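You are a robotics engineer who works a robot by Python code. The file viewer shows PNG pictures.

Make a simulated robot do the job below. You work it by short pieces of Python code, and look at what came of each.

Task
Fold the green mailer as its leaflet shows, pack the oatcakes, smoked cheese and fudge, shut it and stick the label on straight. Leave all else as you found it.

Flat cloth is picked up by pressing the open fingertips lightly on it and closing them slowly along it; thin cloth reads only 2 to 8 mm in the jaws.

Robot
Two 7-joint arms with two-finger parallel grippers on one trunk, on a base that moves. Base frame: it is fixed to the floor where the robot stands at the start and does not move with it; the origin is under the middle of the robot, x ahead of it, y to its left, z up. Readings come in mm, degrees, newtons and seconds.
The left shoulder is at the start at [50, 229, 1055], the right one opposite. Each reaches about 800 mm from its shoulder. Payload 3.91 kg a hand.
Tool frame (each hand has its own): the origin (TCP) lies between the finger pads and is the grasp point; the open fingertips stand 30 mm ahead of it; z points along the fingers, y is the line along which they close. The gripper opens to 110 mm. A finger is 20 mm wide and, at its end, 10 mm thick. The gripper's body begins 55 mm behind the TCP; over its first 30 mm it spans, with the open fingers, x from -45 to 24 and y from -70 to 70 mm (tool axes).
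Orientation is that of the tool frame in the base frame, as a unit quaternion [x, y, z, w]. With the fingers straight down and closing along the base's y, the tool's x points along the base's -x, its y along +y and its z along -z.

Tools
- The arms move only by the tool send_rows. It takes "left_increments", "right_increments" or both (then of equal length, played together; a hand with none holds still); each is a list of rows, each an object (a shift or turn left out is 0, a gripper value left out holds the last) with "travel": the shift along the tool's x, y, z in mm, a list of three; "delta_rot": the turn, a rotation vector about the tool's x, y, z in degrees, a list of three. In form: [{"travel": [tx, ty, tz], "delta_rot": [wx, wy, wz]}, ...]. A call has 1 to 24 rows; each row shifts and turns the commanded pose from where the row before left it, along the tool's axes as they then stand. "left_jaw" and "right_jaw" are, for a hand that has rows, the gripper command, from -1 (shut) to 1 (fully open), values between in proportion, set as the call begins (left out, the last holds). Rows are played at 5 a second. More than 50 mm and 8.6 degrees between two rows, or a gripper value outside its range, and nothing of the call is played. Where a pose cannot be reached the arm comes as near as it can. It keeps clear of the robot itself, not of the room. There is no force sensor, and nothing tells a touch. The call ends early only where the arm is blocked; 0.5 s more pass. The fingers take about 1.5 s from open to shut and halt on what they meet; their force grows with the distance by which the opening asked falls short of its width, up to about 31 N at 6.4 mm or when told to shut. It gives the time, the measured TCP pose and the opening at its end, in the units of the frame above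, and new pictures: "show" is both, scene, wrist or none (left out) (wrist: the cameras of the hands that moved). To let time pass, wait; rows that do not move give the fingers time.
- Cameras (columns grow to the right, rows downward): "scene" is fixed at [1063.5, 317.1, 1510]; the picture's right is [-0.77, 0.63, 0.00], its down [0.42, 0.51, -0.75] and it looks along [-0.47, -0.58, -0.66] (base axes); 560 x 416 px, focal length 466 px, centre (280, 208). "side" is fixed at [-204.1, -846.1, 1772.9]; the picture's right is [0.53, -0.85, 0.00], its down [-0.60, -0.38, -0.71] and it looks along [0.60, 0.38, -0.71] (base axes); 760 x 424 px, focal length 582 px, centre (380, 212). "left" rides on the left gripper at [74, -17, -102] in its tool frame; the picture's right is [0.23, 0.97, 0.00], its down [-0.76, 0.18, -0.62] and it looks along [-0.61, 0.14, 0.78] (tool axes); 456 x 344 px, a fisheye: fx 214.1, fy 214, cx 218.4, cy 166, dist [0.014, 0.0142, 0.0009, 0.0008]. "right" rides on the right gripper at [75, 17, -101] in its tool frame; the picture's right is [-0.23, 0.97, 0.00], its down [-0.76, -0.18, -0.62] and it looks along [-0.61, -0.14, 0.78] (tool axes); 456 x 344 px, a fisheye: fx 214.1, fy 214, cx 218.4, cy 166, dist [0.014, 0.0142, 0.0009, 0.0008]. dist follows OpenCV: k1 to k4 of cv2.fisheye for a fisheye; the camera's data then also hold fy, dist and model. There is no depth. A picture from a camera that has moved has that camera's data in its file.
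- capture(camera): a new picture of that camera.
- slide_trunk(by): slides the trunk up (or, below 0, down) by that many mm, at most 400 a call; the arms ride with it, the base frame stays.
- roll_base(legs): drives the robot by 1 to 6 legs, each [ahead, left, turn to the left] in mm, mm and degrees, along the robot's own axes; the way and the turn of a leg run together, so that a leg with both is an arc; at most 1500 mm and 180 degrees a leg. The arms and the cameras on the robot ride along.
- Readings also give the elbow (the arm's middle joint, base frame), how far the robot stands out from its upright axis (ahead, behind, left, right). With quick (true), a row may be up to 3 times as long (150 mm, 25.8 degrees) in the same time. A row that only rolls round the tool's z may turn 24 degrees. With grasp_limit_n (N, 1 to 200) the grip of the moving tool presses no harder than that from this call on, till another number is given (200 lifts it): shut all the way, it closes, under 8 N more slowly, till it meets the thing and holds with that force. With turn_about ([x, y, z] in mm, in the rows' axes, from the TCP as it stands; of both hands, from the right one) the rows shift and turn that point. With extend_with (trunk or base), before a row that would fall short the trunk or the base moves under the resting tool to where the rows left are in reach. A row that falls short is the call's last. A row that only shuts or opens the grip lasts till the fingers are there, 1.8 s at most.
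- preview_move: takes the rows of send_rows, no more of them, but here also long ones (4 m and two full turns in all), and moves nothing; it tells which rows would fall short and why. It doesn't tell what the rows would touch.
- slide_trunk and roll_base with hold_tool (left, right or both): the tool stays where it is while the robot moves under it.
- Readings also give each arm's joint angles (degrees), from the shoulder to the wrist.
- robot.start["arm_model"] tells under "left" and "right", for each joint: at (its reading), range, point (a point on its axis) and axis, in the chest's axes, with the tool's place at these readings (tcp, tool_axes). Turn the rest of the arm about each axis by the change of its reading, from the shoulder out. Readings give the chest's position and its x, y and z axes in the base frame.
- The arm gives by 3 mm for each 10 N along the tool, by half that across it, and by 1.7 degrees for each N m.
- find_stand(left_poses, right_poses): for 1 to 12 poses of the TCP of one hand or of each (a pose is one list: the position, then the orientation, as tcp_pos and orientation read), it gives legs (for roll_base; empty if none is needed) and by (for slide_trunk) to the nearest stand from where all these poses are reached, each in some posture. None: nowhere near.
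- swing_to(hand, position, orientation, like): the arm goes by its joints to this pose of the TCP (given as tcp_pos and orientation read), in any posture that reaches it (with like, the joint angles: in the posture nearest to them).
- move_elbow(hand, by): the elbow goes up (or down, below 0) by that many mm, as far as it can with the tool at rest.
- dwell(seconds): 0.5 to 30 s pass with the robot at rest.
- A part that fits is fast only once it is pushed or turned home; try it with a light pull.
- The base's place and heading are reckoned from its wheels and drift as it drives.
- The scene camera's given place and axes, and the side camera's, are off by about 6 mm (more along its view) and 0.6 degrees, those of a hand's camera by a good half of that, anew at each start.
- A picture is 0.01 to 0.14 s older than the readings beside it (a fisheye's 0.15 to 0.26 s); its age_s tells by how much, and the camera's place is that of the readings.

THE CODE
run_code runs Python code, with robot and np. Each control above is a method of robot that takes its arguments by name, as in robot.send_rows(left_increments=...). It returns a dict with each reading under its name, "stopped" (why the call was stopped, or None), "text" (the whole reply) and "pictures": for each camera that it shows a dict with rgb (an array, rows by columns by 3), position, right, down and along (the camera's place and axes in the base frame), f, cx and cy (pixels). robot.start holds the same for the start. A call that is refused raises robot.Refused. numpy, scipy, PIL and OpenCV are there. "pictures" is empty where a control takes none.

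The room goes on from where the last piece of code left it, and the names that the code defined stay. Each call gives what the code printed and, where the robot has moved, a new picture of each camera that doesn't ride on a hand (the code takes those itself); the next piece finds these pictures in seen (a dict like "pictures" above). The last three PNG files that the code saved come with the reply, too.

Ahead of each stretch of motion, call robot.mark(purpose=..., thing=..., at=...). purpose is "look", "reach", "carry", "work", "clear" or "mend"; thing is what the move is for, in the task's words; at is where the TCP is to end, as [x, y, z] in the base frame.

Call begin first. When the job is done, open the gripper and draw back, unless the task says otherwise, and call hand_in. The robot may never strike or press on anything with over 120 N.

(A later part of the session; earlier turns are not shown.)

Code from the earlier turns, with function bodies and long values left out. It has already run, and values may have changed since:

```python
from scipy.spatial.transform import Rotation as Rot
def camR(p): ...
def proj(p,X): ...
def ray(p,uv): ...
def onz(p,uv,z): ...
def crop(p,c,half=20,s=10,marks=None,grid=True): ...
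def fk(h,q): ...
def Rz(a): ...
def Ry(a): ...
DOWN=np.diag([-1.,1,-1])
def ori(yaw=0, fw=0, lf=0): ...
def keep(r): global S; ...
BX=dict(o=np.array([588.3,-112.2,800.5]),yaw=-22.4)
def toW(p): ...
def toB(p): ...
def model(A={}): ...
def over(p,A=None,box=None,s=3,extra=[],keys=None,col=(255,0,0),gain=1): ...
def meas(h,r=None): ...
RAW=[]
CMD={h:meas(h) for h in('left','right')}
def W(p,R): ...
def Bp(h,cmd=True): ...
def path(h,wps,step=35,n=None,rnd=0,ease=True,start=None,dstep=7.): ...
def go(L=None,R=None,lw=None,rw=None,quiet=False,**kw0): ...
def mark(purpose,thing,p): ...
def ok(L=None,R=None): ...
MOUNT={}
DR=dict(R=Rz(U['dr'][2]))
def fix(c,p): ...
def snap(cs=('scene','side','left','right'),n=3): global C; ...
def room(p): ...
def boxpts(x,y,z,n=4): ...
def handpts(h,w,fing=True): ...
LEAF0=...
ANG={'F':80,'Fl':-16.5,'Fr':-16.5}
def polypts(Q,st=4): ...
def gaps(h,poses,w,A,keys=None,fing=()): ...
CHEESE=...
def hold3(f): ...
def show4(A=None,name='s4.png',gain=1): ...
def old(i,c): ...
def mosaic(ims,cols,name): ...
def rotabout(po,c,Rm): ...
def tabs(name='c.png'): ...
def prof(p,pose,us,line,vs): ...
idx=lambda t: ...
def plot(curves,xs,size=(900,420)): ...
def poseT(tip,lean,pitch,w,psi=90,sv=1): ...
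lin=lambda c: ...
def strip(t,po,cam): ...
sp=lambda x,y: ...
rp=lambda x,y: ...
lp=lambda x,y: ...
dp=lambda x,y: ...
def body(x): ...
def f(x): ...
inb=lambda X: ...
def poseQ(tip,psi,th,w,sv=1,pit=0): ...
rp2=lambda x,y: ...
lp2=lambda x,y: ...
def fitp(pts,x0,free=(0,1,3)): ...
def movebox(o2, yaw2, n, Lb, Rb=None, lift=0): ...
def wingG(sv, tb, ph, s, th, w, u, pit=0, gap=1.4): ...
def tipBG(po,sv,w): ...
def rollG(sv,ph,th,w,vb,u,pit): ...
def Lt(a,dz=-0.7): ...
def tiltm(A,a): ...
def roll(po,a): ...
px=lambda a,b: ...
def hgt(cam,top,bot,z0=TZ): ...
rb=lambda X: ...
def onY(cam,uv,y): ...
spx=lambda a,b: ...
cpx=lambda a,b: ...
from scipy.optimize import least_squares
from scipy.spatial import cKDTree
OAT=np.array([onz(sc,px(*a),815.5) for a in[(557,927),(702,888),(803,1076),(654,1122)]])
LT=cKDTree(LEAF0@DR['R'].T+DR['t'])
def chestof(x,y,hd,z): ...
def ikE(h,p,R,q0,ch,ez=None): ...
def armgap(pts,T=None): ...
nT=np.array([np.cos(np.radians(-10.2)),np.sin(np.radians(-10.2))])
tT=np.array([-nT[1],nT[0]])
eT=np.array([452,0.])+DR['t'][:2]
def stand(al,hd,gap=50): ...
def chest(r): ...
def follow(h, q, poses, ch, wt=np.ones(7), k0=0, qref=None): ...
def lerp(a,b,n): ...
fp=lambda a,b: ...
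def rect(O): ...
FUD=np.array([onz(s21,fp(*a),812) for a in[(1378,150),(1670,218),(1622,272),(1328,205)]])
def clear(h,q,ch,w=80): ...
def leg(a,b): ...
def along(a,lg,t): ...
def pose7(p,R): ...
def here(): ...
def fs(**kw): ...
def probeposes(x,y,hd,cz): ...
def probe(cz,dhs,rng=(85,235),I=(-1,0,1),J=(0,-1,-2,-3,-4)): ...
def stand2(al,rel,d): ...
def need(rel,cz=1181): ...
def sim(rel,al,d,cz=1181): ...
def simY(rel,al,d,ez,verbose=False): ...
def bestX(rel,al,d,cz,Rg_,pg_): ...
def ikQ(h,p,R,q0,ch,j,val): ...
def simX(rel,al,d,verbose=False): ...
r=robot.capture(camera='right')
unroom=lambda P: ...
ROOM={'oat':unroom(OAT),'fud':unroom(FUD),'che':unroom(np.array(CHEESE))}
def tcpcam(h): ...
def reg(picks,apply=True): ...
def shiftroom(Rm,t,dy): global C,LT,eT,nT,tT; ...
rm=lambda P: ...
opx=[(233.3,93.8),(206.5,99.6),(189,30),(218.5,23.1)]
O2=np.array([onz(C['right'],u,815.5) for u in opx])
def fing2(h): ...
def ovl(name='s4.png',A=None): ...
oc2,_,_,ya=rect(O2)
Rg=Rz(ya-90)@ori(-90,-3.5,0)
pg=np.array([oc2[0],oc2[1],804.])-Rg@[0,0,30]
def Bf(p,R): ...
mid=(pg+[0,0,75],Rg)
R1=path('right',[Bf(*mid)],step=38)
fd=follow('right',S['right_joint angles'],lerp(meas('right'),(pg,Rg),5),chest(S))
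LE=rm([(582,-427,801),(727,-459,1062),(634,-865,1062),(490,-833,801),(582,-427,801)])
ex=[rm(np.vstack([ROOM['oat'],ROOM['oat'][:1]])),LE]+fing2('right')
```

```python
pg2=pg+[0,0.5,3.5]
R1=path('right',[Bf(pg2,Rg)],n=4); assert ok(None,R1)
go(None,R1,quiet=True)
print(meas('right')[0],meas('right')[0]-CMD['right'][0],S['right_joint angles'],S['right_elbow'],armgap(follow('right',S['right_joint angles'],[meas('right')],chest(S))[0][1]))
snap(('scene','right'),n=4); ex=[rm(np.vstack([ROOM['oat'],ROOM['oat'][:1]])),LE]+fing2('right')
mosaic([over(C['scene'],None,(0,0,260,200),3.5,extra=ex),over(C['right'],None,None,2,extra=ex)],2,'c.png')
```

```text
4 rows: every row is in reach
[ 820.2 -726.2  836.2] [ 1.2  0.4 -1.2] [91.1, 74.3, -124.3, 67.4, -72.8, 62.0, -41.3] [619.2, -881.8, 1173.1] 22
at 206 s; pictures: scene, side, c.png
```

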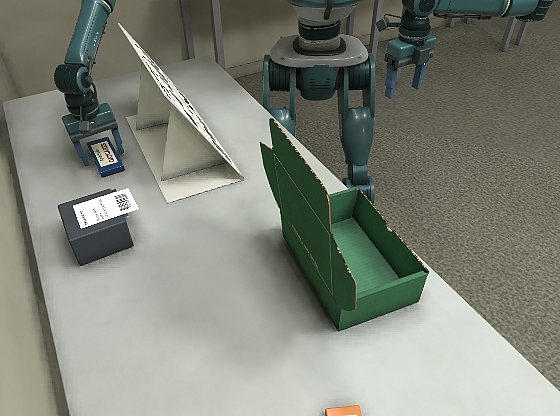

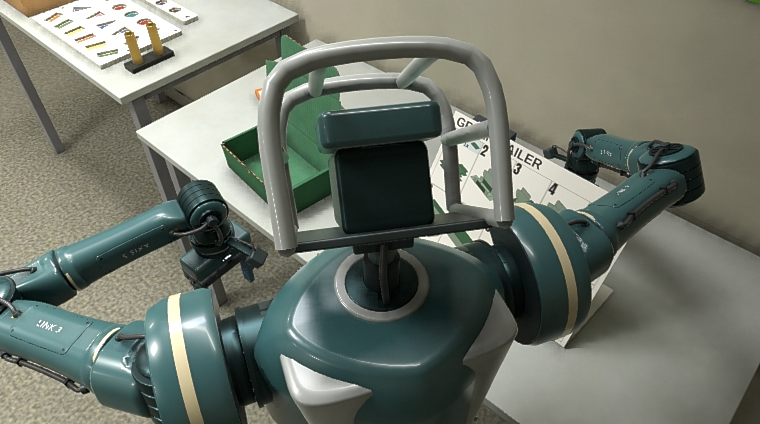

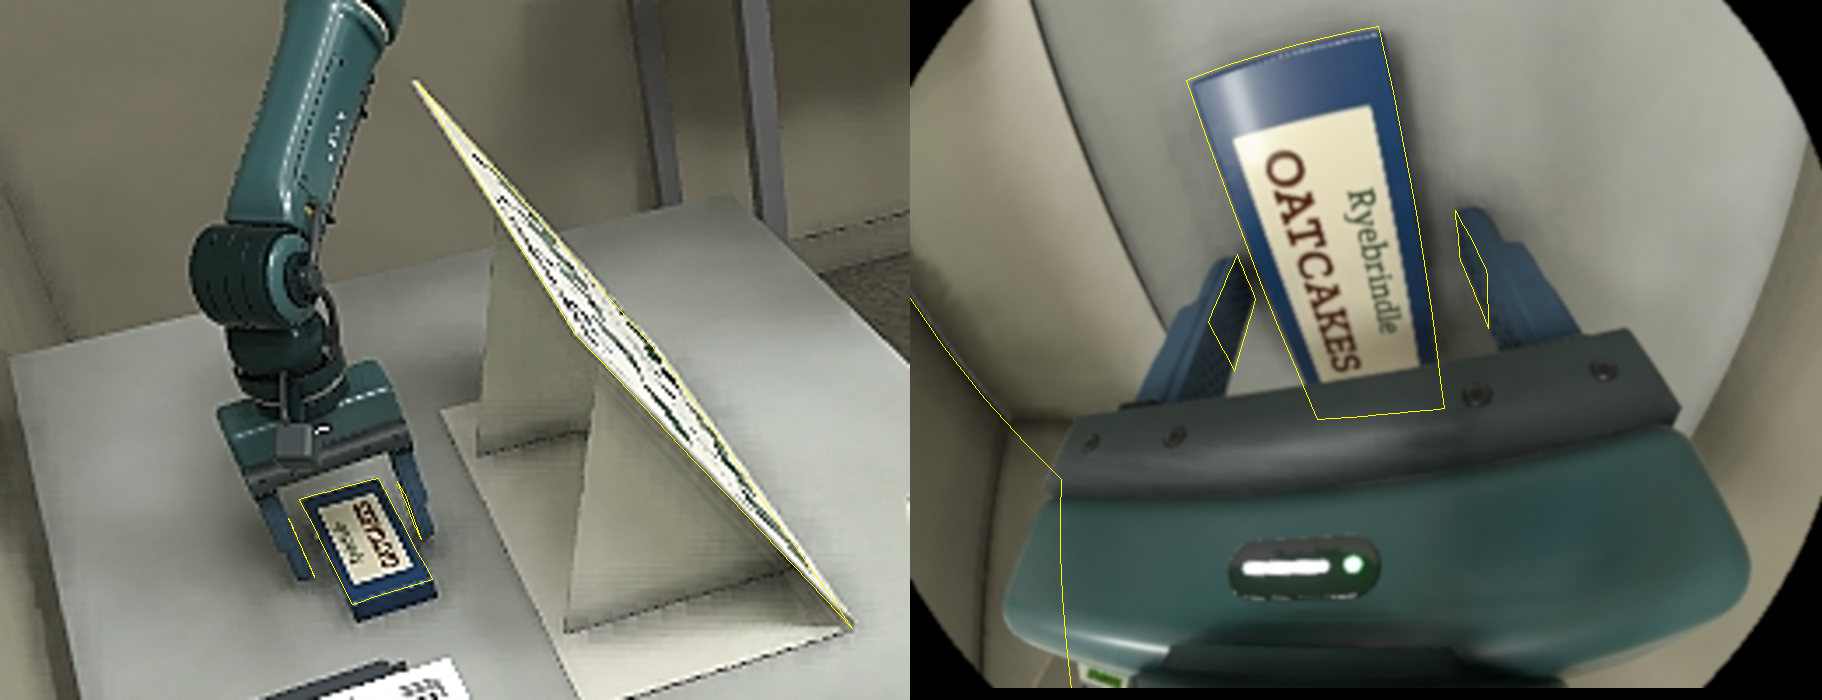

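```python
g=Bf(pg2+[-0.6,0,-1.2],Rg)
go(None,[g]*3,rw=0,grasp_limit_n=20,quiet=True); print(S['right_gripper_width'],meas('right')[0],S['time'])
if S['right_gripper_width']>60:
    go(None,[g],quiet=True); print(S['right_gripper_width'])
assert 50<S['right_gripper_width']<60
x2=stand2(-40,-15,187); print(x2)
robot.mark(purpose='carry',thing='oatcakes',at=[round(float(a),1) for a in toW((3,-68,37))])
R1=path('right',[Bf(pg2+[0,0,170],Rz(ya-90)@ori(-90,0,0))],step=38); assert ok(None,R1)
go(None,R1,quiet=True); print(S['right_gripper_width'],meas('right')[0],S['right_joint angles'],S['right_elbow'])
snap(('scene','right'),n=4); ex=[LE]+fing2('right')
mosaic([over(C['scene'],None,(0,0,260,200),3.5,extra=ex),over(C['right'],None,None,2,extra=ex)],2,'c.png')
```

```text
58.4 [ 817.9 -726.2  836.3] 207.0
[283.   -3.1 -25.2]
6 rows: every row is in reach
58.0 [ 819.4 -728.6 1005.2] [110.6, 84.1, -110.6, 79.3, -88.0, 90.3, -34.0] [598.5, -931.6, 1193.2]
at 209 s; pictures: scene, side, c.png
```

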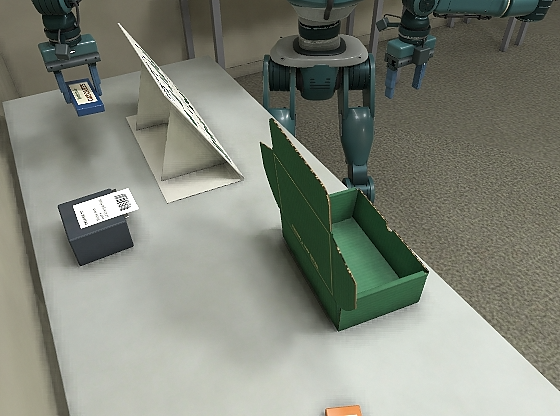

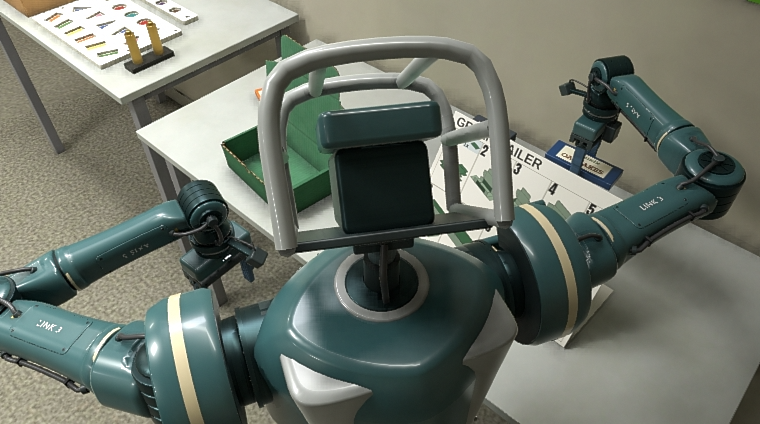

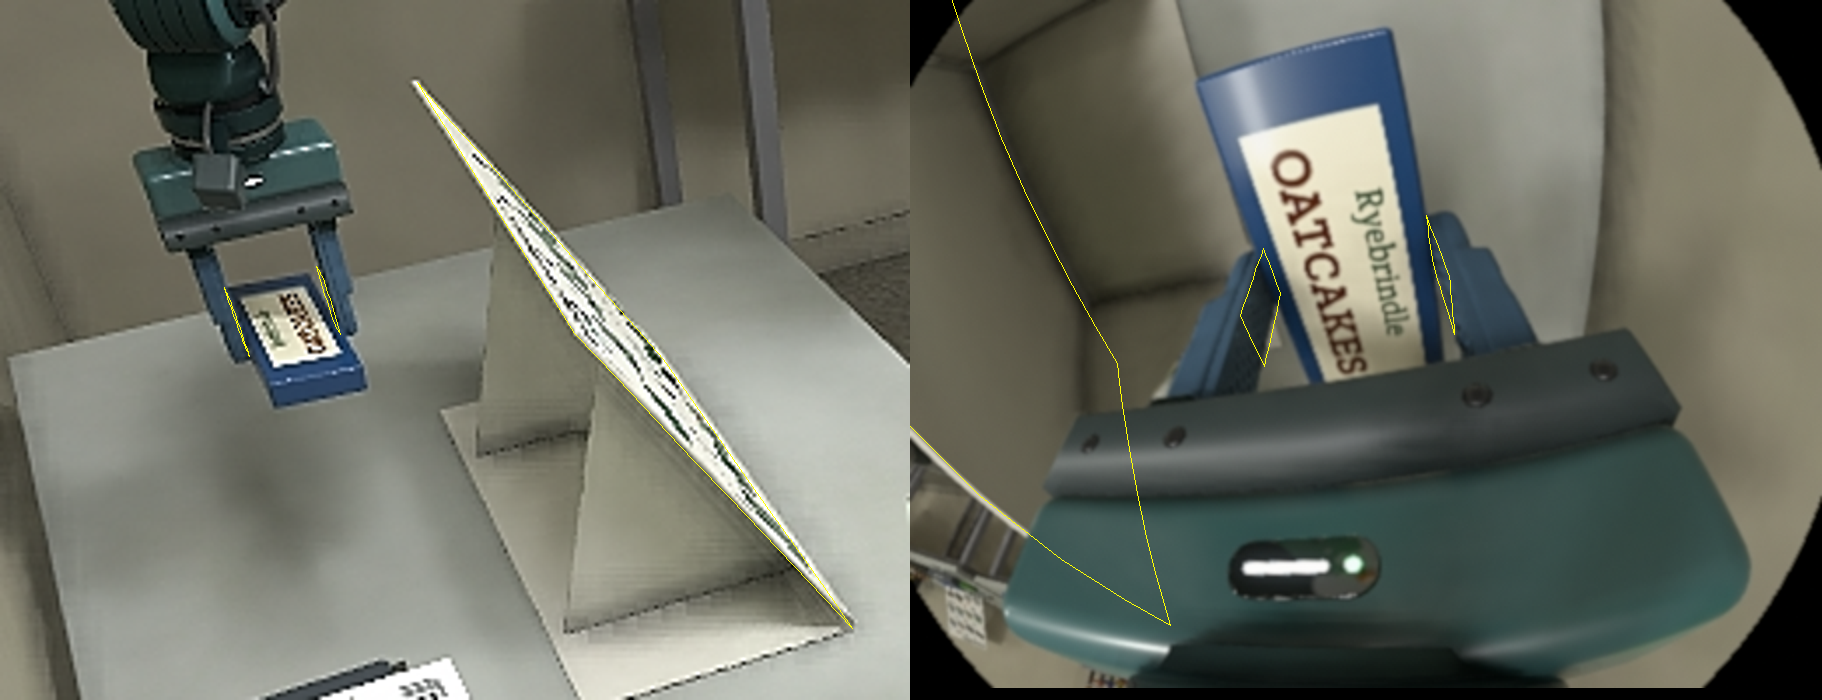

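```python
BOXT=cKDTree(np.vstack([toW(polypts(Q)) for k,Q in model(ANG).items() if 'slot' not in k]))
a0=here(); ch0=chest(S); ch2=chestof(*x2,ch0[1][2])
top=(pg2+[-12,4,305],Rz(ya-90)@ori(-90,10,0))
R1=path('right',[Bf(*top)],step=38)
fr=follow('right',S['right_joint angles'],[W(*x) for x in R1],ch0); qr=fr[-1][0]; print(np.round(qr),fr[-1][1][3],[armgap(f[1]) for f in fr])
che=rm(ROOM['che']); cc_,_,_,cya=rect(che); fud=rm(ROOM['fud']); fc_,_,_,fya=rect(fud); print(cc_,cya,fc_,fya)
Lend=(np.r_[eT+290*tT+215*nT,1030.],Rz(cya)@DOWN)
Lloc=(ch2[0].T@(Lend[0]-ch2[1]),ch2[0].T@Lend[1]); Lnow=(ch0[0]@Lloc[0]+ch0[1],ch0[0]@Lloc[1]); print(Lloc[0],Lnow[0])
CMD['left']=meas('left'); L1=path('left',[Bf(*Lnow)],step=42,dstep=8)
fl=follow('left',S['left_joint angles'],[W(*x) for x in L1],ch0); ql=fl[-1][0]; print(len(L1),np.round(ql))
lg=leg(a0,x2); print(lg)
for t in np.linspace(0,1,11):
    x=along(a0,lg,t); ch=chestof(*x,ch0[1][2]); el=fk('left',ql)[2][3]@ch[0].T+ch[1]
    print(np.round(x),round(-(x[:2]-eT)@nT-need(x[2]+11.6)),clear('right',qr,ch,60),clear('left',ql,ch)[:4],np.round(el))
R1=path('right',[Bf(*top)],n=len(L1)); print(ok(L1,R1))
```

```text
[ 124.   83. -101.   86.  -97.  108.  -29.] [ 597.3 -929.6 1211.8] [89, 93, 97, 100, 102]
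[853.5 166.8 802. ] 55.1 [983.2 105.4 812. ] 99.6
[ 307.5  419.4 -152.7] [ -18.2 -172.2 1030. ]
8 [ 77.  97. -71. 124. -85.  95. -72.]
[339.1439287896218, 665.2871799018315, -76.57419623403803]
[ 116. -675.   51.] 4 (array([ 806., -723., 1143.]), 'box', 433, 492, 'leaf', 97, 103) (array([ -19., -173., 1030.]), 'box', 481, 550) [-284. -313. 1193.]
[  90. -605.   44.] 40 (array([ 767., -745., 1143.]), 'box', 443, 499, 'leaf', 70, 129) (array([  23.,  -90., 1030.]), 'box', 448, 521) [-258. -193. 1193.]
[  74. -533.   36.] 72 (array([ 726., -761., 1143.]), 'box', 451, 504, 'leaf', 47, 168) (array([  75.,  -13., 1030.]), 'box', 416, 495) [-217.  -78. 1193.]
[  67. -458.   28.] 98 (array([ 683., -772., 1143.]), 'box', 459, 508, 'leaf', 46, 196) (array([ 138.,   57., 1030.]), 'box', 375, 464) [-161.   31. 1193.]
[  70. -384.   21.] 118 (array([ 639., -776., 1143.]), 'box', 464, 511, 'leaf', 56, 212) (array([ 209.,  117., 1030.]), 'box', 326, 427) [ -90.  132. 1193.]
[  83. -310.   13.] 132 (array([ 594., -775., 1143.]), 'box', 468, 498, 'leaf', 65, 224) (array([ 288.,  168., 1030.]), 'box', 270, 386) [  -7.  222. 1193.]
[ 106. -239.    5.] 139 (array([ 551., -768., 1143.]), 'box', 466, 467, 'leaf', 96, 240) (array([ 372.,  207., 1030.]), 'box', 224, 351) [  88.  300. 1193.]
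[ 138. -172.   -2.] 140 (array([ 508., -755., 1143.]), 'box', 463, 435, 'leaf', 137, 262) (array([ 461.,  235., 1030.]), 'box', 198, 330) [ 192.  365. 1193.]
[ 179. -109.  -10.] 134 (array([ 468., -737., 1143.]), 'box', 458, 403, 'leaf', 178, 286) (array([ 553.,  251., 1030.]), 'box', 199, 284) [ 304.  416. 1193.]
[227. -53. -18.] 84 (array([ 430., -713., 1143.]), 'box', 452, 373, 'leaf', 217, 311) (array([ 647.,  255., 1030.]), 'box', 166, 242) [ 421.  451. 1193.]
[283.  -3. -25.] 18 (array([ 396., -685., 1143.]), 'box', 444, 345, 'leaf', 254, 337) (array([ 740.,  245., 1030.]), 'box', 137, 214) [ 542.  470. 1193.]
8 rows: every row is in reach
True
at 209 s; pictures: scene, side
```

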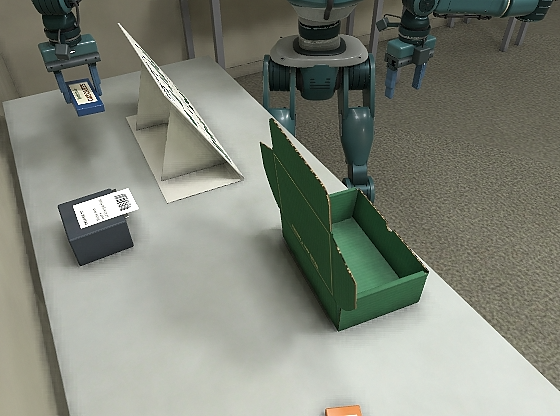

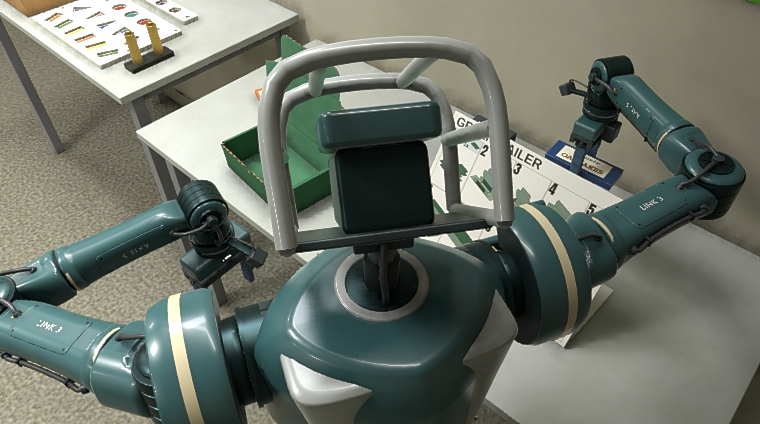

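```python
Lend=(np.r_[eT+280*tT+270*nT,1020.],Rz(cya)@DOWN)
Lloc=(ch2[0].T@(Lend[0]-ch2[1]),ch2[0].T@Lend[1]); Lnow=(ch0[0]@Lloc[0]+ch0[1],ch0[0]@Lloc[1])
L1=path('left',[Bf(*Lnow)],step=42,dstep=8); R1=path('right',[Bf(*top)],n=len(L1))
ql=follow('left',S['left_joint angles'],[W(*x) for x in L1],ch0)[-1][0]; print(np.round(ql),[clear('left',ql,chestof(*along(a0,lg,t),1183))[2:4] for t in(0.7,0.8,0.9,1)])
assert ok(L1,R1)
go(L1,R1,quiet=True); print(S['right_gripper_width'],meas('right')[0],S['right_joint angles'],S['right_elbow'],S['left_joint angles'])
assert meas('right')[0][2]>1135 and S['right_elbow'][2]>1165 and S['right_gripper_width']>55
lg=leg(here(),x2)
keep(robot.roll_base(legs=[lg])); CMD['left']=meas('left'); CMD['right']=meas('right'); print(S['text'][:1100])
snap(n=5); ovl(A=ANG)
```

```text
[ 77.  87. -72. 113. -88.  95. -73.] [(185, 293), (180, 247), (138, 210), (117, 195)]
8 rows: every row is in reach
58.0 [ 808.4 -722.5 1140.9] [123.2, 83.1, -100.8, 85.8, -97.2, 107.9, -29.4] [597.1, -931.8, 1213.1] [74.2, 87.1, -69.1, 113.5, -88.7, 94.8, -73.7]
time: 217.8
left_tcp_pos: [779.4, 237.0, 1021.2]
left_orientation: [-0.479, 0.878, -0.002, 0.0]
left_gripper_width: 78.7
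left_joint angles: [74.2, 87.1, -69.1, 113.4, -88.7, 94.8, -73.7]
left_elbow: [567.4, 451.7, 1181.9]
right_tcp_pos: [422.4, -689.0, 1141.6]
right_orientation: [0.995, 0.052, 0.003, 0.087]
right_gripper_width: 58.0
right_joint angles: [123.2, 83.0, -100.8, 85.7, -97.2, 107.9, -29.5]
right_elbow: [167.7, -543.7, 1214.0]
trunk travel left (down, up): [-406.0, 97.0]
robot x, y, heading: [281.6, -16.5, -22.8]
stands out: [480.0, 295.0, 597.0, 622.0]
chest position: [281.8, -12.1, 1184.8]
chest axes: [[0.9221, -0.3869, 0.0001], [0.3869, 0.9221, 0.0003], [-0.0002, -0.0003, 1.0]]
cut short: leg 1
at 218 s; pictures: scene, side, s4.png
```

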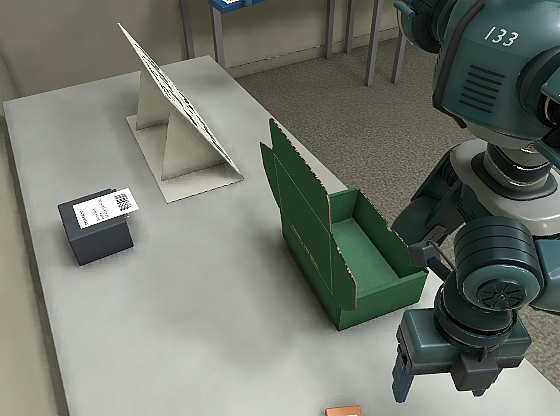

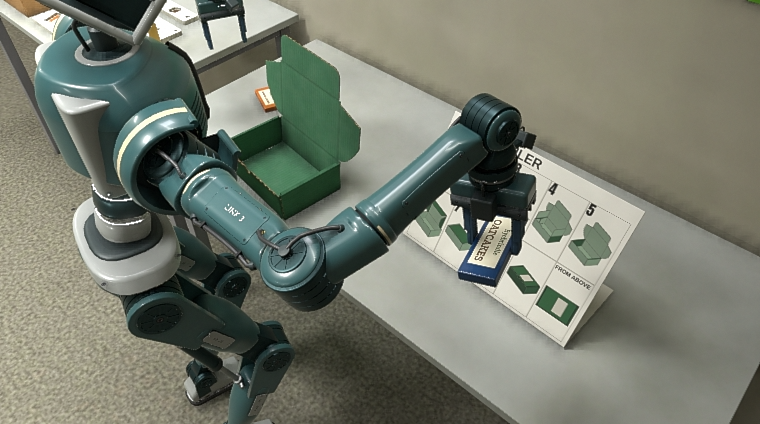

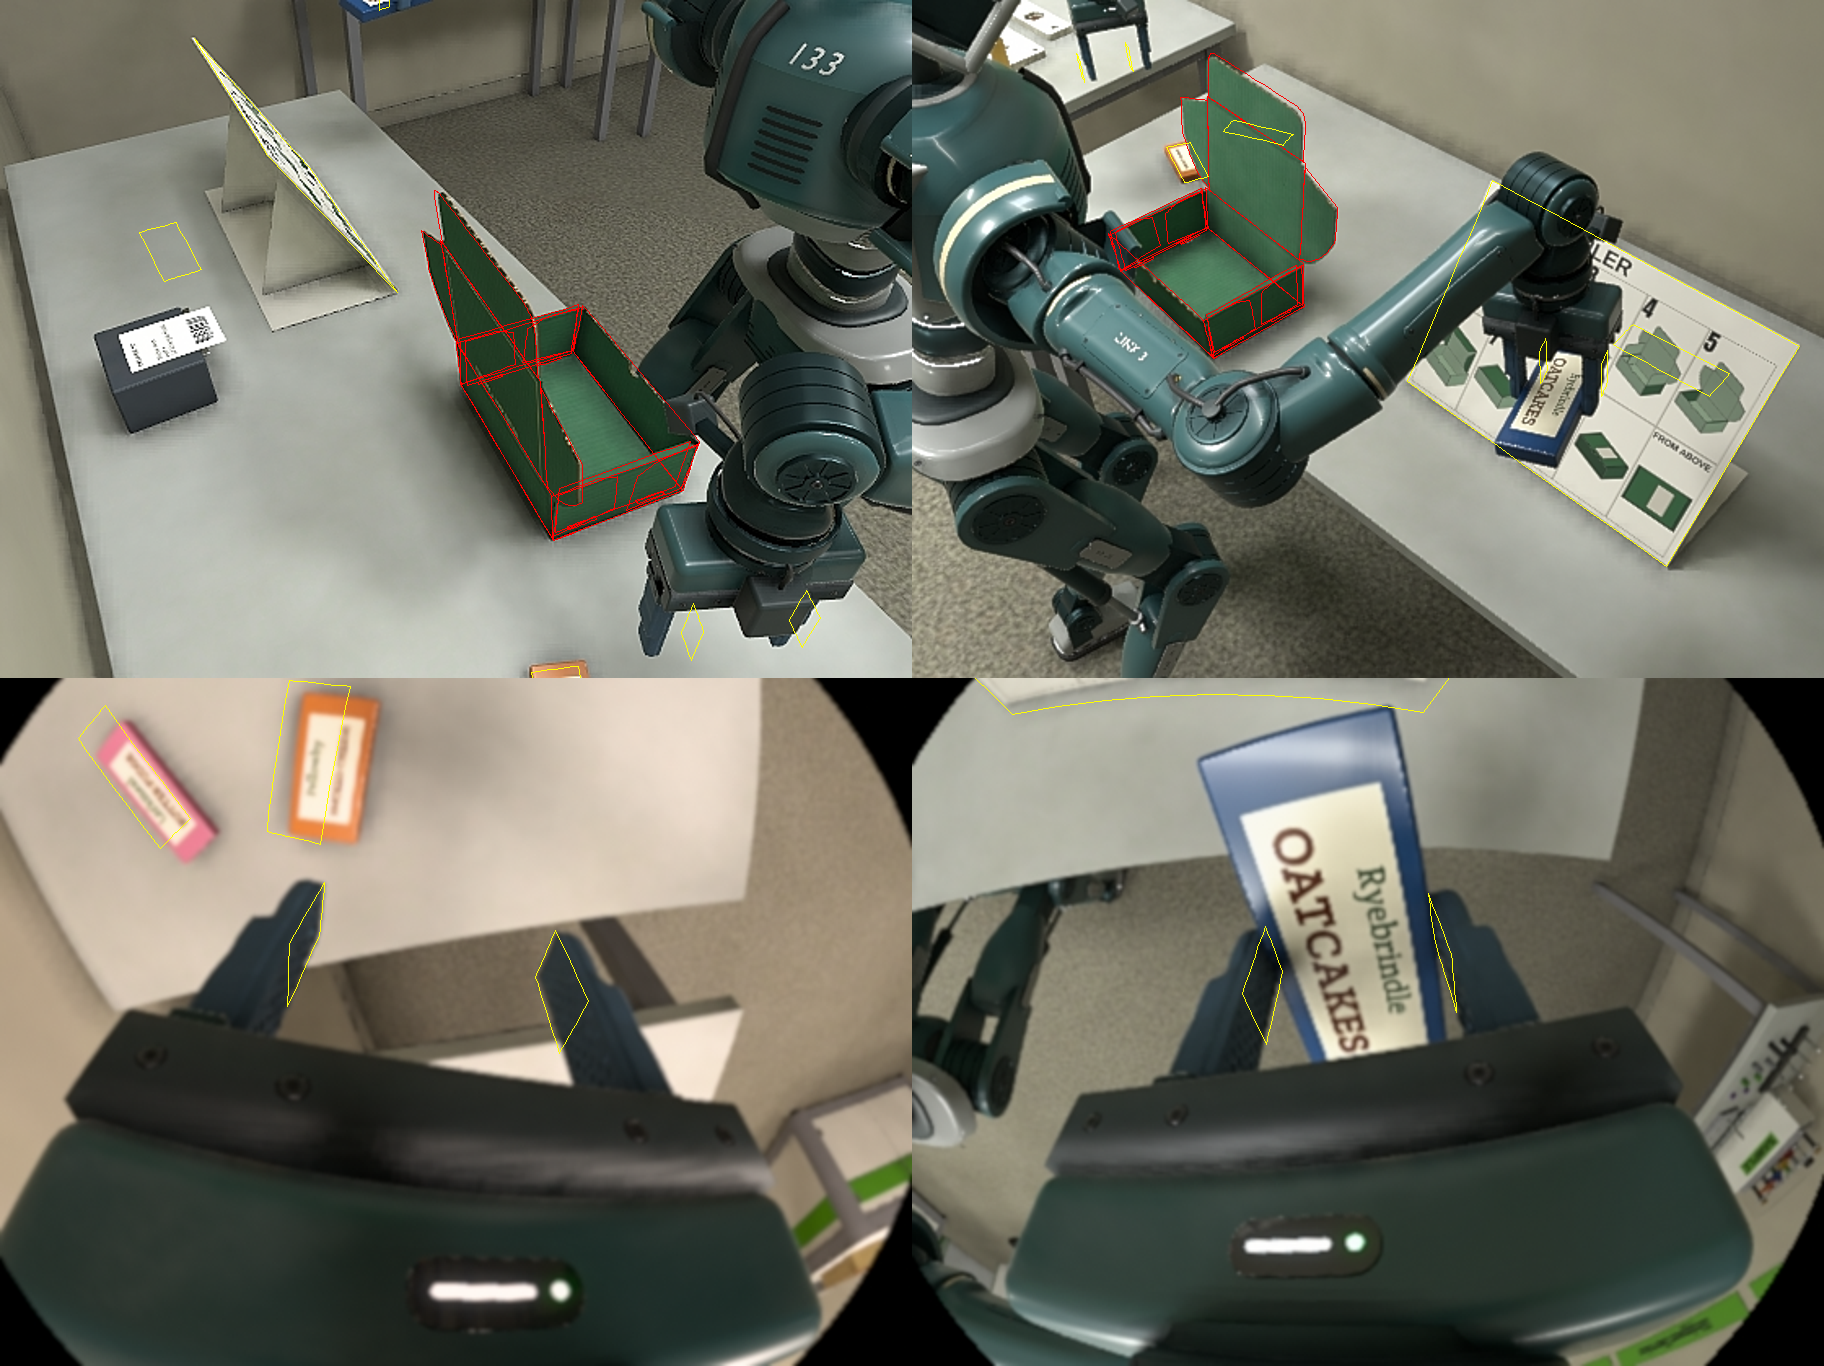

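```python
snap(n=8)
mosaic([crop(C['left'],(120,50),(80,50),8),crop(C['left'],(370,110),(20,20),10),crop(C['right'],(160,15),(140,15),5),crop(C['right'],(345,90),(20,20),10),crop(C['scene'],(400,390),(20,20),12),crop(C['side'],(225,35),(30,20),12),crop(C['side'],(497,240),(36,30),8)],2,'c.png')
```

```text
at 218 s; pictures: c.png
```

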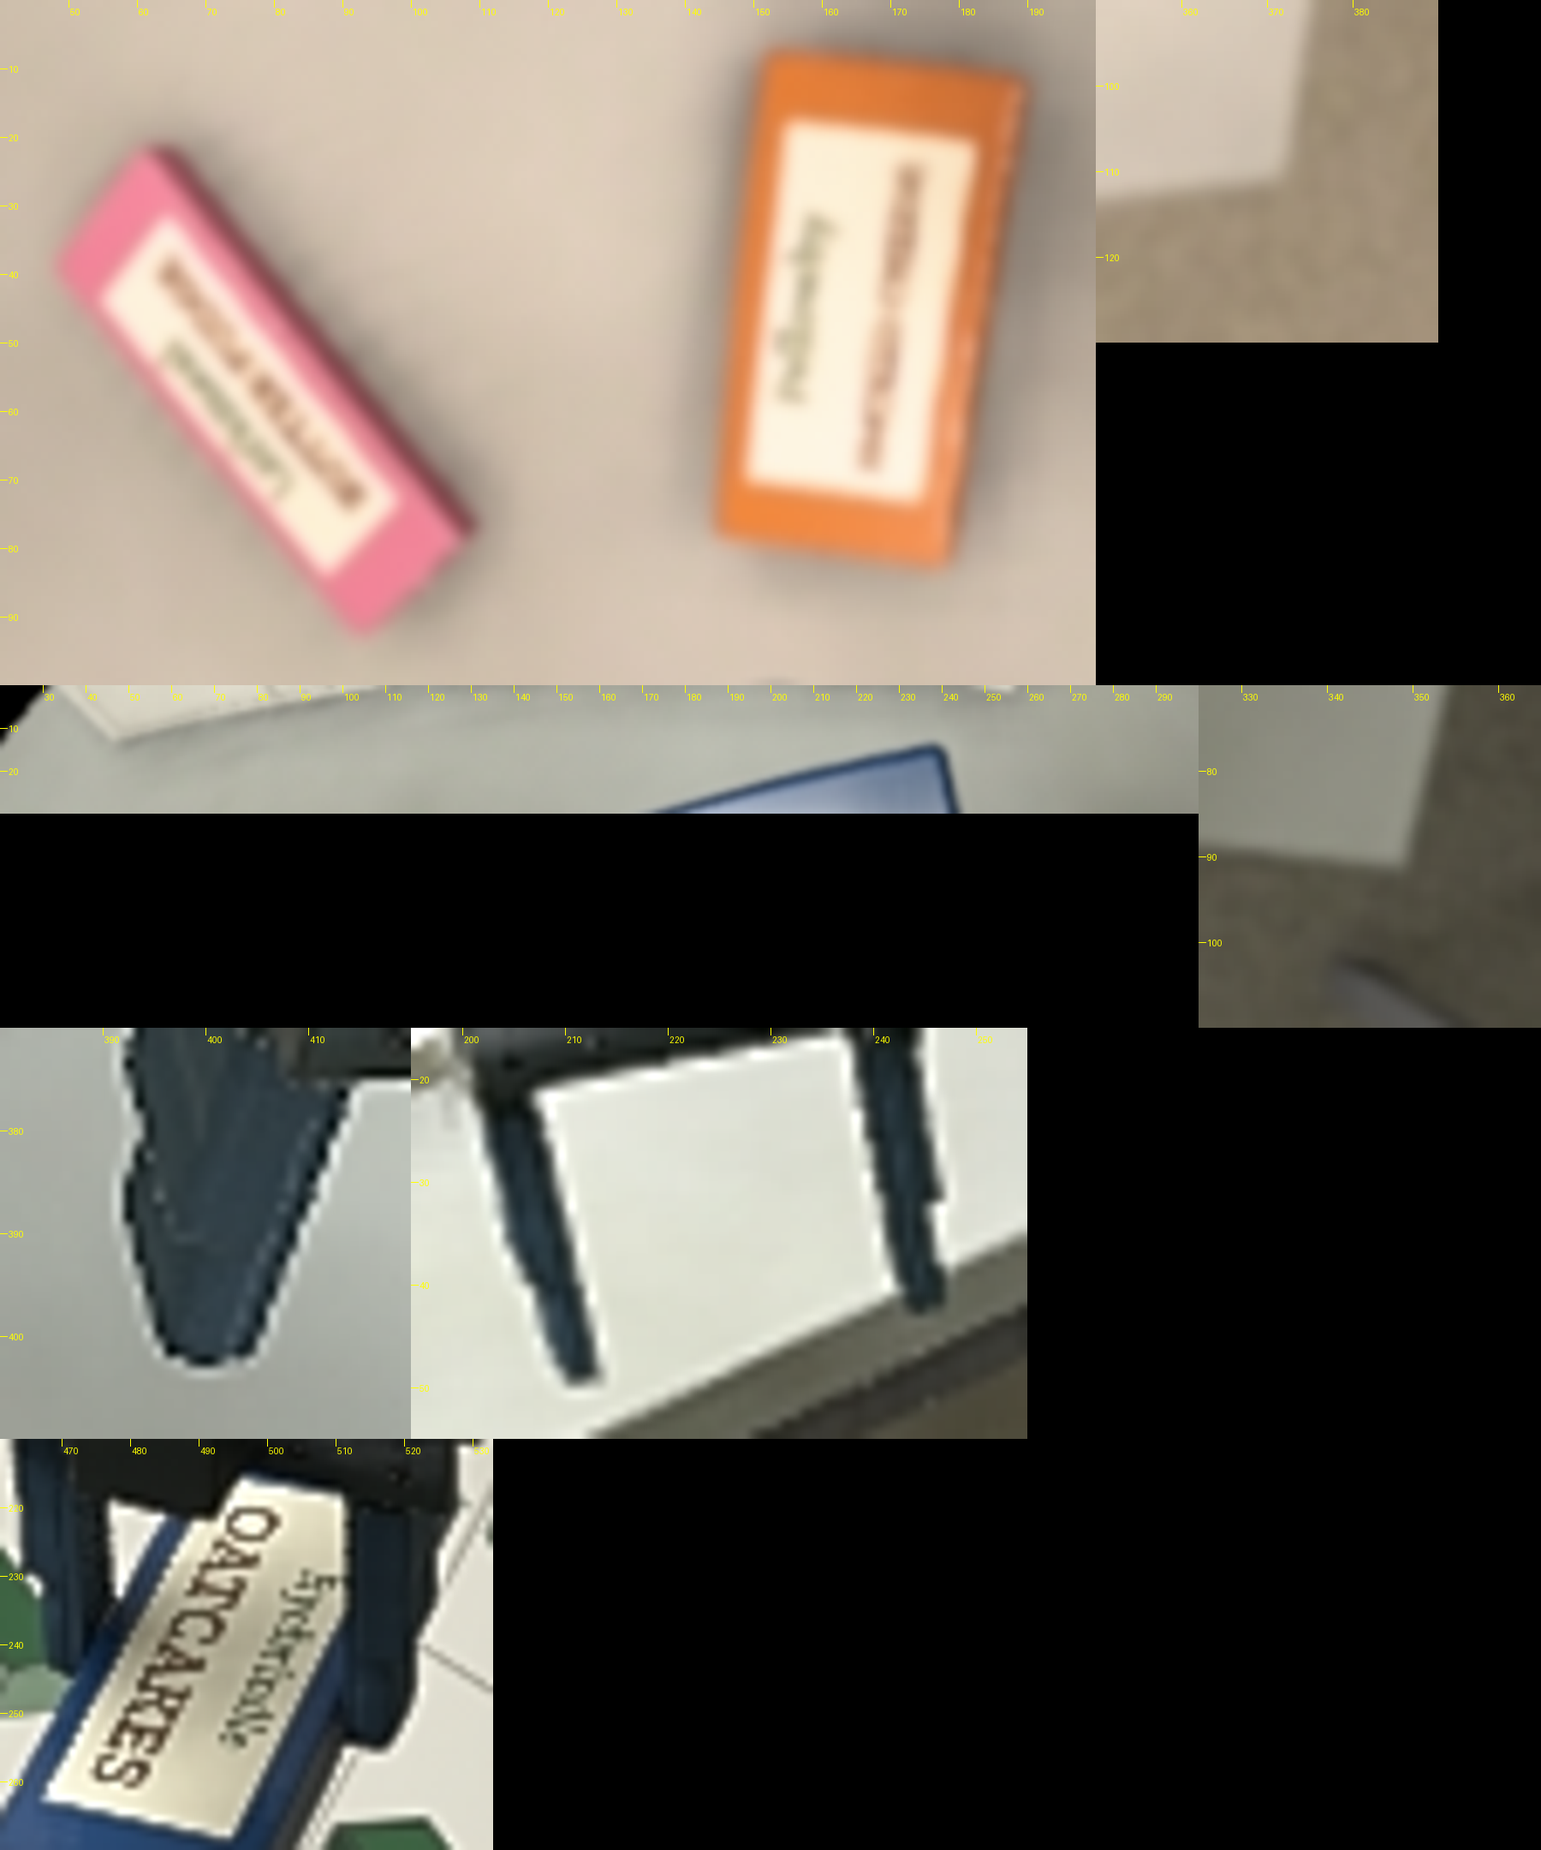

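```python
def reg2(picks,rob):
    # picks: hand camera sees a room point; rob: fixed camera sees a robot point
    c0=np.array([600,-70,0.])
    def f(x):
        Rm=Rz(x[2]); t=c0-Rm@c0+[x[0],x[1],0]
        return np.concatenate([proj(C[c],Rm@np.array(P_)+t)-uv for c,uv,P_ in picks]+[proj(C[c],Rm.T@(np.array(P_)-t))-uv for c,uv,P_ in rob])
    s=least_squares(f,[0,0,0.],loss='soft_l1'); x=s.x; print('shift',x,'res',s.fun)
    shiftroom(Rz(x[2]),c0-Rz(x[2])@c0+[x[0],x[1],0],x[2])
fud=rm(ROOM['fud']); fpx=[(92.8,93),(47.6,38.2),(61.9,20.9),(107.6,78.8)]
pl,Rl=tcpcam('left'); wl=S['left_gripper_width']/2+5
tipsL=[pl+Rl@[3,s*wl,30] for s in(1,-1)]; print([proj(C['side'],t) for t in tipsL],[proj(C['scene'],t) for t in tipsL])
reg2([('left',fpx[i],fud[i]) for i in range(4)]+[('right',(47.1,13.3),room((583,-425,801))),('right',(349.3,91.6),room((276.8,-1082.4,799.5)))],[('side',(211.4,49.4),tipsL[0]),('side',(245,42.4),tipsL[1])])
cpx_=[(151.2,6.9),(190.3,10.9),(178.6,83.2),(143.9,78.4)]
CH=np.array([onz(C['left'],u,812.5) for u in cpx_]); FU=np.array([onz(C['left'],u,811) for u in fpx]); print(rect(CH),rect(FU),rect(rm(ROOM['fud'])))
ROOM['che']=unroom(CH); ROOM['fud']=unroom(FU); ROOM.pop('oat'); a=here(); print(BX,'edge dist',-(a[:2]-eT)@nT,'al',(a[:2]-eT)@tT,'rel',a[2]-np.degrees(np.arctan2(nT[1],nT[0])))
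ovl(A=ANG)
```

```text
[array([203.5,  49.6]), array([236.7,  42. ])] [array([491.1, 385.5]), array([415.8, 394.5])]
shift [-3.8  5.7  2.3] res [-0.5 -0.6  0.6  0.3 -0.2  0.7 -0.2 -1.5 -1.4  1.3 -2.4 -3.3 -0.1 -1.4 -0.4 -1.3]
(array([835.6, 179.1, 812.5]), np.float64(105.0), np.float64(53.1), np.float64(58.3)) (array([972.9, 126.7, 811. ]), np.float64(124.2), np.float64(39.9), np.float64(101.5)) (array([972. , 126.4, 812. ]), np.float64(121.3), np.float64(39.7), np.float64(101.9))
{'o': array([605.4, -70.2, 802.3]), 'yaw': np.float64(-14.682560642010193)} edge dist 181.35268780410823 al -45.45793512565276 rel -14.239100892987638
at 218 s; pictures: s4.png
```

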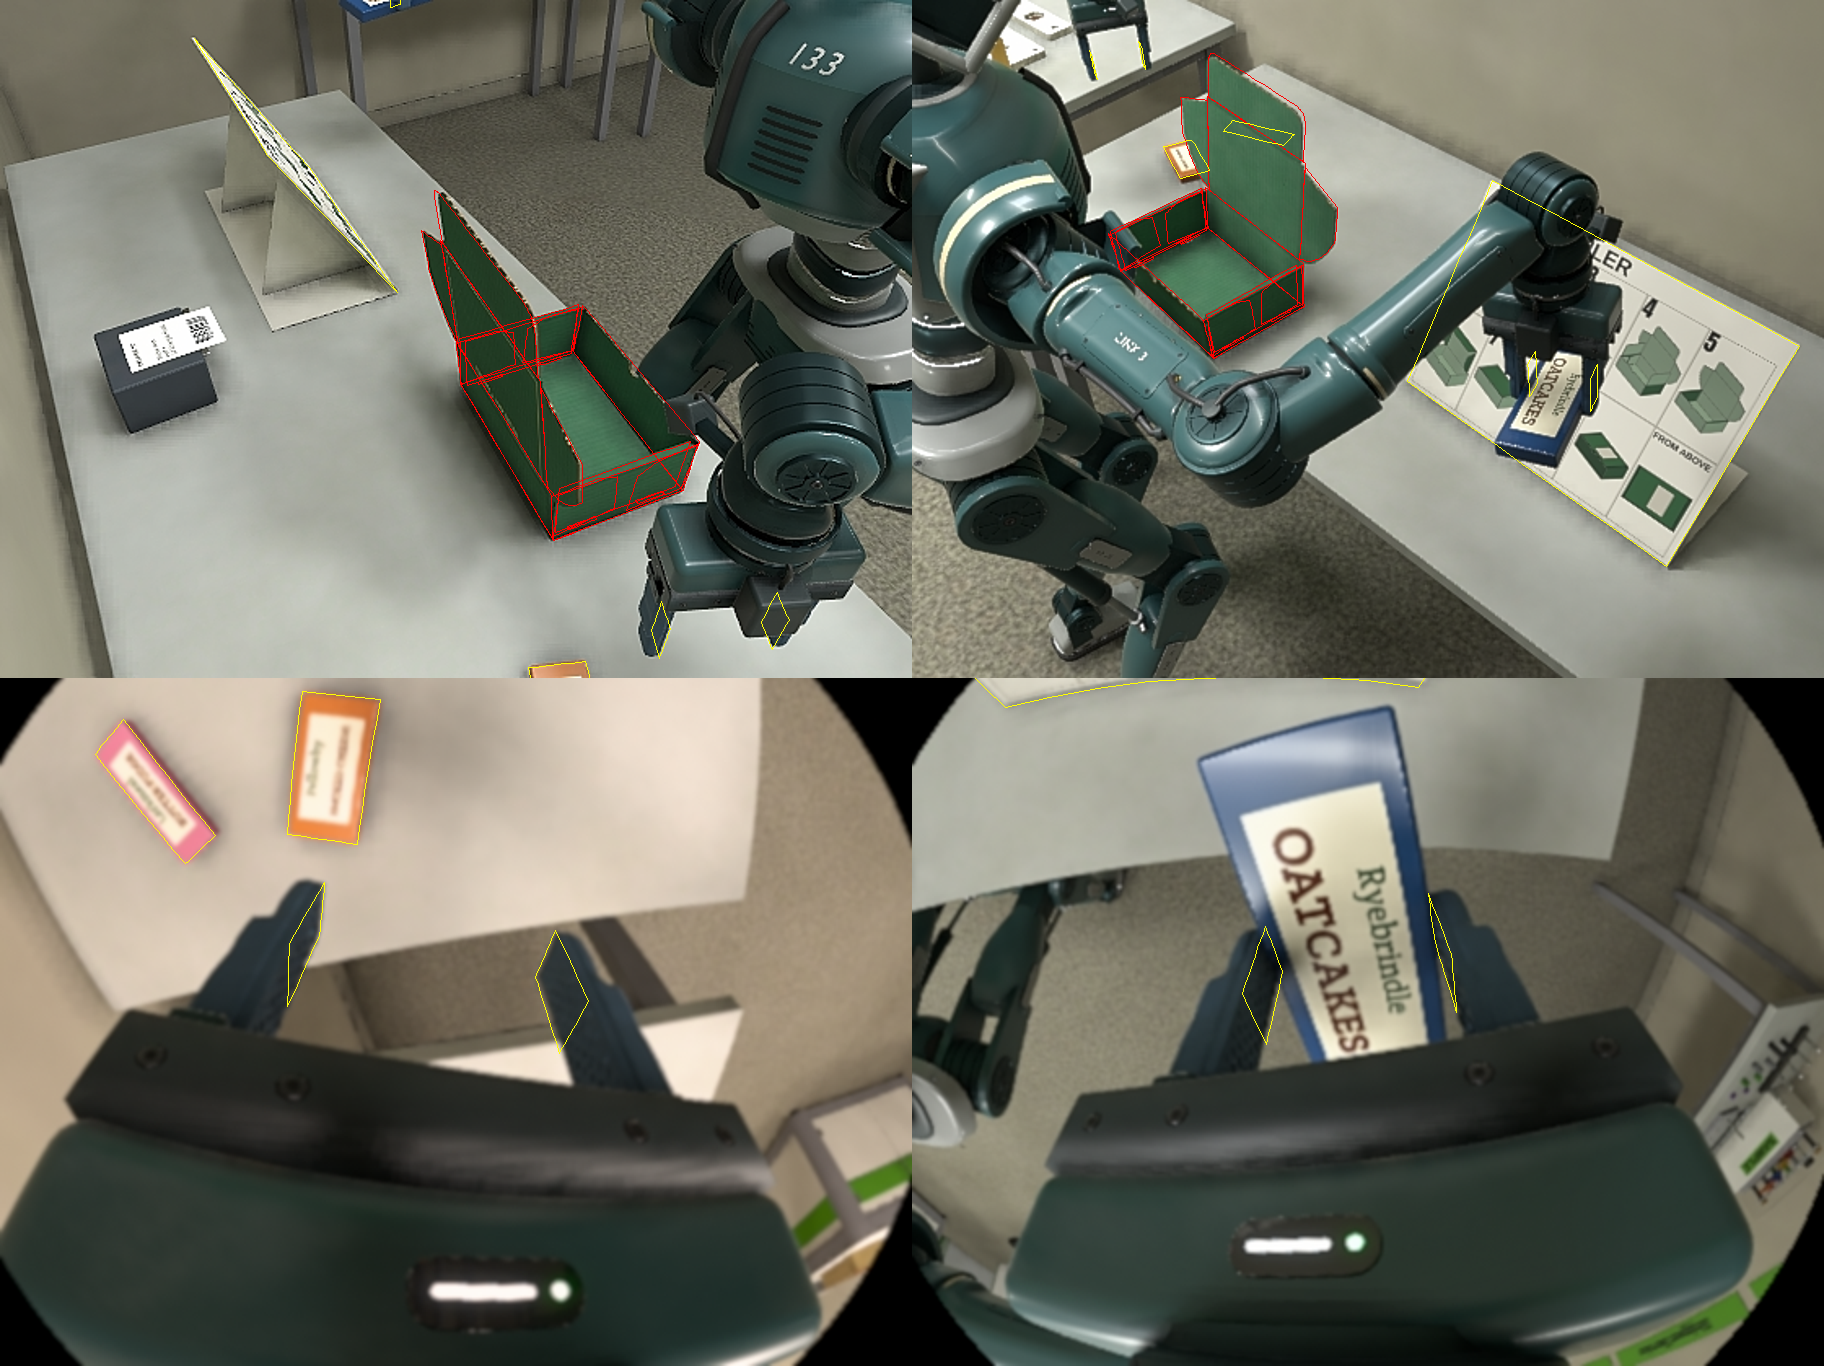

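```python
def intool(h,uv,zt):
    p,R=tcpcam(h); o=R.T@(np.array(C[h]['position'])-p); d=R.T@ray(C[h],uv); return o+d*(zt-o[2])/d[2]
for zt in(19,21,23): 
    a_,b_=intool('right',(143.5,42),zt),intool('right',(241,14.5),zt); print(zt,a_,b_,np.linalg.norm(a_-b_))
BOXT=cKDTree(np.vstack([toW(polypts(Q)) for k,Q in model(ANG).items() if 'slot' not in k]))
ch0=chest(S); CMD['right']=meas('right'); CMD['left']=meas('left')
Rh_=(np.array([-2,-64,150.]),ori(0,0,0)); p0,R0_=Bp('right')
print(p0,Rot.from_matrix(R0_@DOWN.T).as_euler('zyx',degrees=True))
wps=[(np.array([-40,-440,300.]),ori(-105,3,0)),(np.array([-35,-250,215.]),ori(-45,0,0)),(np.array([-14,-110,165.]),ori(-5,0,0)),Rh_]
R1=path('right',wps,step=44,dstep=8.2,rnd=30)
fr=follow('right',S['right_joint angles'],[W(*x) for x in R1],ch0)
PK=boxpts((-75,75),(-29,29),(20,37),6)
for (q,pts,e),po in zip(fr,R1):
    p,R=W(*po); print(np.round(q),clear('right',q,ch0,58),'packet',round(BOXT.query(PK@R.T+p)[0].min()),round(LT.query(PK@R.T+p)[0].min()))
cc_,_,_,cya=rect(rm(ROOM['che']))
for lean in(0,8,12):
    Rc_=Rz(cya)@Ry(lean)@DOWN; pc_=np.r_[cc_[:2],804.5+10*np.sin(np.radians(lean))]-Rc_@[0,0,30]
    print(lean,gaps('left',[Bf(pc_+[0,0,dz],Rc_) for dz in(0,30,60,90,120)],78,ANG),round(min(BOXT.query(handpts('left',78)@Rc_.T+pc_+[0,0,dz])[0].min() for dz in(0,30,60,90))))
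```

```text
19 [ 71.3 -27.6  19. ] [72.  27.9 19. ] 55.47349983347035
21 [ 71.3 -28.3  21. ] [72.  28.1 21. ] 56.3735320092163
23 [ 71.3 -29.   23. ] [72.  28.3 23. ] 57.27356418496226
[ -20.2 -645.   339.3] [-159.6   -3.3   -9.4]
[ 123.   84. -101.   89.  -96.  108.  -30.] (array([ 425., -674., 1139.]), 'box', 431, 343, 'leaf', 247, 331) packet 409 195
[ 123.   86. -100.   96.  -93.  108.  -33.] (array([ 430., -643., 1133.]), 'box', 409, 343, 'leaf', 243, 330) packet 372 193
[ 123.   86. -100.  102.  -90.  108.  -35.] (array([ 435., -613., 1127.]), 'box', 376, 343, 'leaf', 237, 328) packet 338 192
[ 123.   87. -101.  107.  -87.  107.  -37.] (array([ 440., -583., 1121.]), 'box', 345, 343, 'leaf', 231, 325) packet 308 193
[ 122.   87. -101.  112.  -84.  106.  -40.] (array([ 444., -552., 1115.]), 'box', 318, 343, 'leaf', 227, 322) packet 281 196
[ 122.   86. -101.  116.  -81.  105.  -42.] (array([ 449., -522., 1109.]), 'box', 295, 343, 'leaf', 223, 319) packet 257 199
[ 121.   84. -101.  120.  -79.  103.  -45.] (array([ 454., -492., 1103.]), 'box', 271, 343, 'leaf', 220, 314) packet 227 205
[ 120.   82. -102.  124.  -78.  101.  -47.] (array([ 461., -466., 1093.]), 'box', 246, 330, 'leaf', 213, 306) packet 200 207
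[ 119.   80. -103.  127.  -78.   98.  -50.] (array([ 468., -441., 1081.]), 'box', 226, 307, 'leaf', 206, 297) packet 178 209
[ 117.   76. -103.  129.  -78.   95.  -53.] (array([ 475., -416., 1070.]), 'box', 199, 283, 'leaf', 198, 287) packet 163 199
[ 116.   72. -104.  131.  -78.   92.  -56.] (array([ 483., -391., 1058.]), 'box', 174, 257, 'leaf', 190, 277) packet 154 183
[ 114.   68. -104.  133.  -79.   89.  -58.] (array([ 490., -366., 1047.]), 'box', 150, 232, 'leaf', 186, 269) packet 152 167
[ 112.   63. -105.  134.  -80.   86.  -61.] (array([ 497., -341., 1035.]), 'box', 131, 207, 'leaf', 188, 264) packet 143 153
[ 110.   57. -105.  134.  -81.   84.  -64.] (array([ 504., -316., 1023.]), 'box', 114, 183, 'leaf', 196, 260) packet 122 145
[ 108.   51. -105.  133.  -83.   82.  -66.] (array([ 514., -291., 1013.]), 'box', 100, 159, 'leaf', 209, 259) packet 97 147
[ 106.   44. -105.  132.  -84.   80.  -70.] (array([ 525., -264., 1002.]), 'box', 89, 135, 'leaf', 219, 261) packet 62 157
[ 104.   38. -105.  129.  -85.   78.  -74.] (array([ 536., -237.,  992.]), 'box', 82, 114, 'leaf', 221, 265) packet 41 162
[ 102.   31. -105.  126.  -87.   77.  -78.] (array([ 548., -211.,  982.]), 'box', 71, 96, 'leaf', 226, 270) packet 36 177
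[ 100.   25. -104.  123.  -88.   77.  -83.] (array([ 560., -184.,  971.]), 'box', 65, 81, 'leaf', 236, 262) packet 32 200
[  98.   17. -104.  117.  -89.   76.  -87.] (array([ 577., -150.,  959.]), 'box', 48, 67, 'leaf', 253, 244) packet 25 234
[  97.   13. -104.  114.  -89.   76.  -89.] (array([ 587., -132.,  952.]), 'box', 44, 61, 'leaf', 263, 233) packet 19 253
0 {} 28
8 {} 45
12 {} 53
at 218 s; pictures: none, as the robot has not moved
```

```python
Rc_=Rz(cya)@Ry(7)@DOWN; pc_=np.r_[cc_[:2],804.5]-Rc_@[0,0,30]
L1=path('left',[Bf(pc_+[0,0,55],Rc_)],n=8); L1=[Bp('left')]*(len(R1)-8)+L1
assert ok(L1,R1)
mark('carry','oatcakes',(0,-64,37))
go(L1,R1,lw=74)
snap(n=6); show4(ANG)
```

```text
21 rows: every row is in reach
left at [160.6 305.5  86. ] err [ 0.1  2.5 -1. ] rot [-0.1  0.2  0.2] w 74.4 q [ 63.  70. -75.  93. -93.  78. -77.]
right at [ -4.1 -64.  149.4] err [-2.1  0.  -0.6] rot [0.2 0.  0.3] w 58.0 q [  96.   14. -104.  114.  -90.   76.  -89.]
t 222.5 stopped None chest [281.0, -12.0, 1188.8]
at 222 s; pictures: scene, side, s4.png
```

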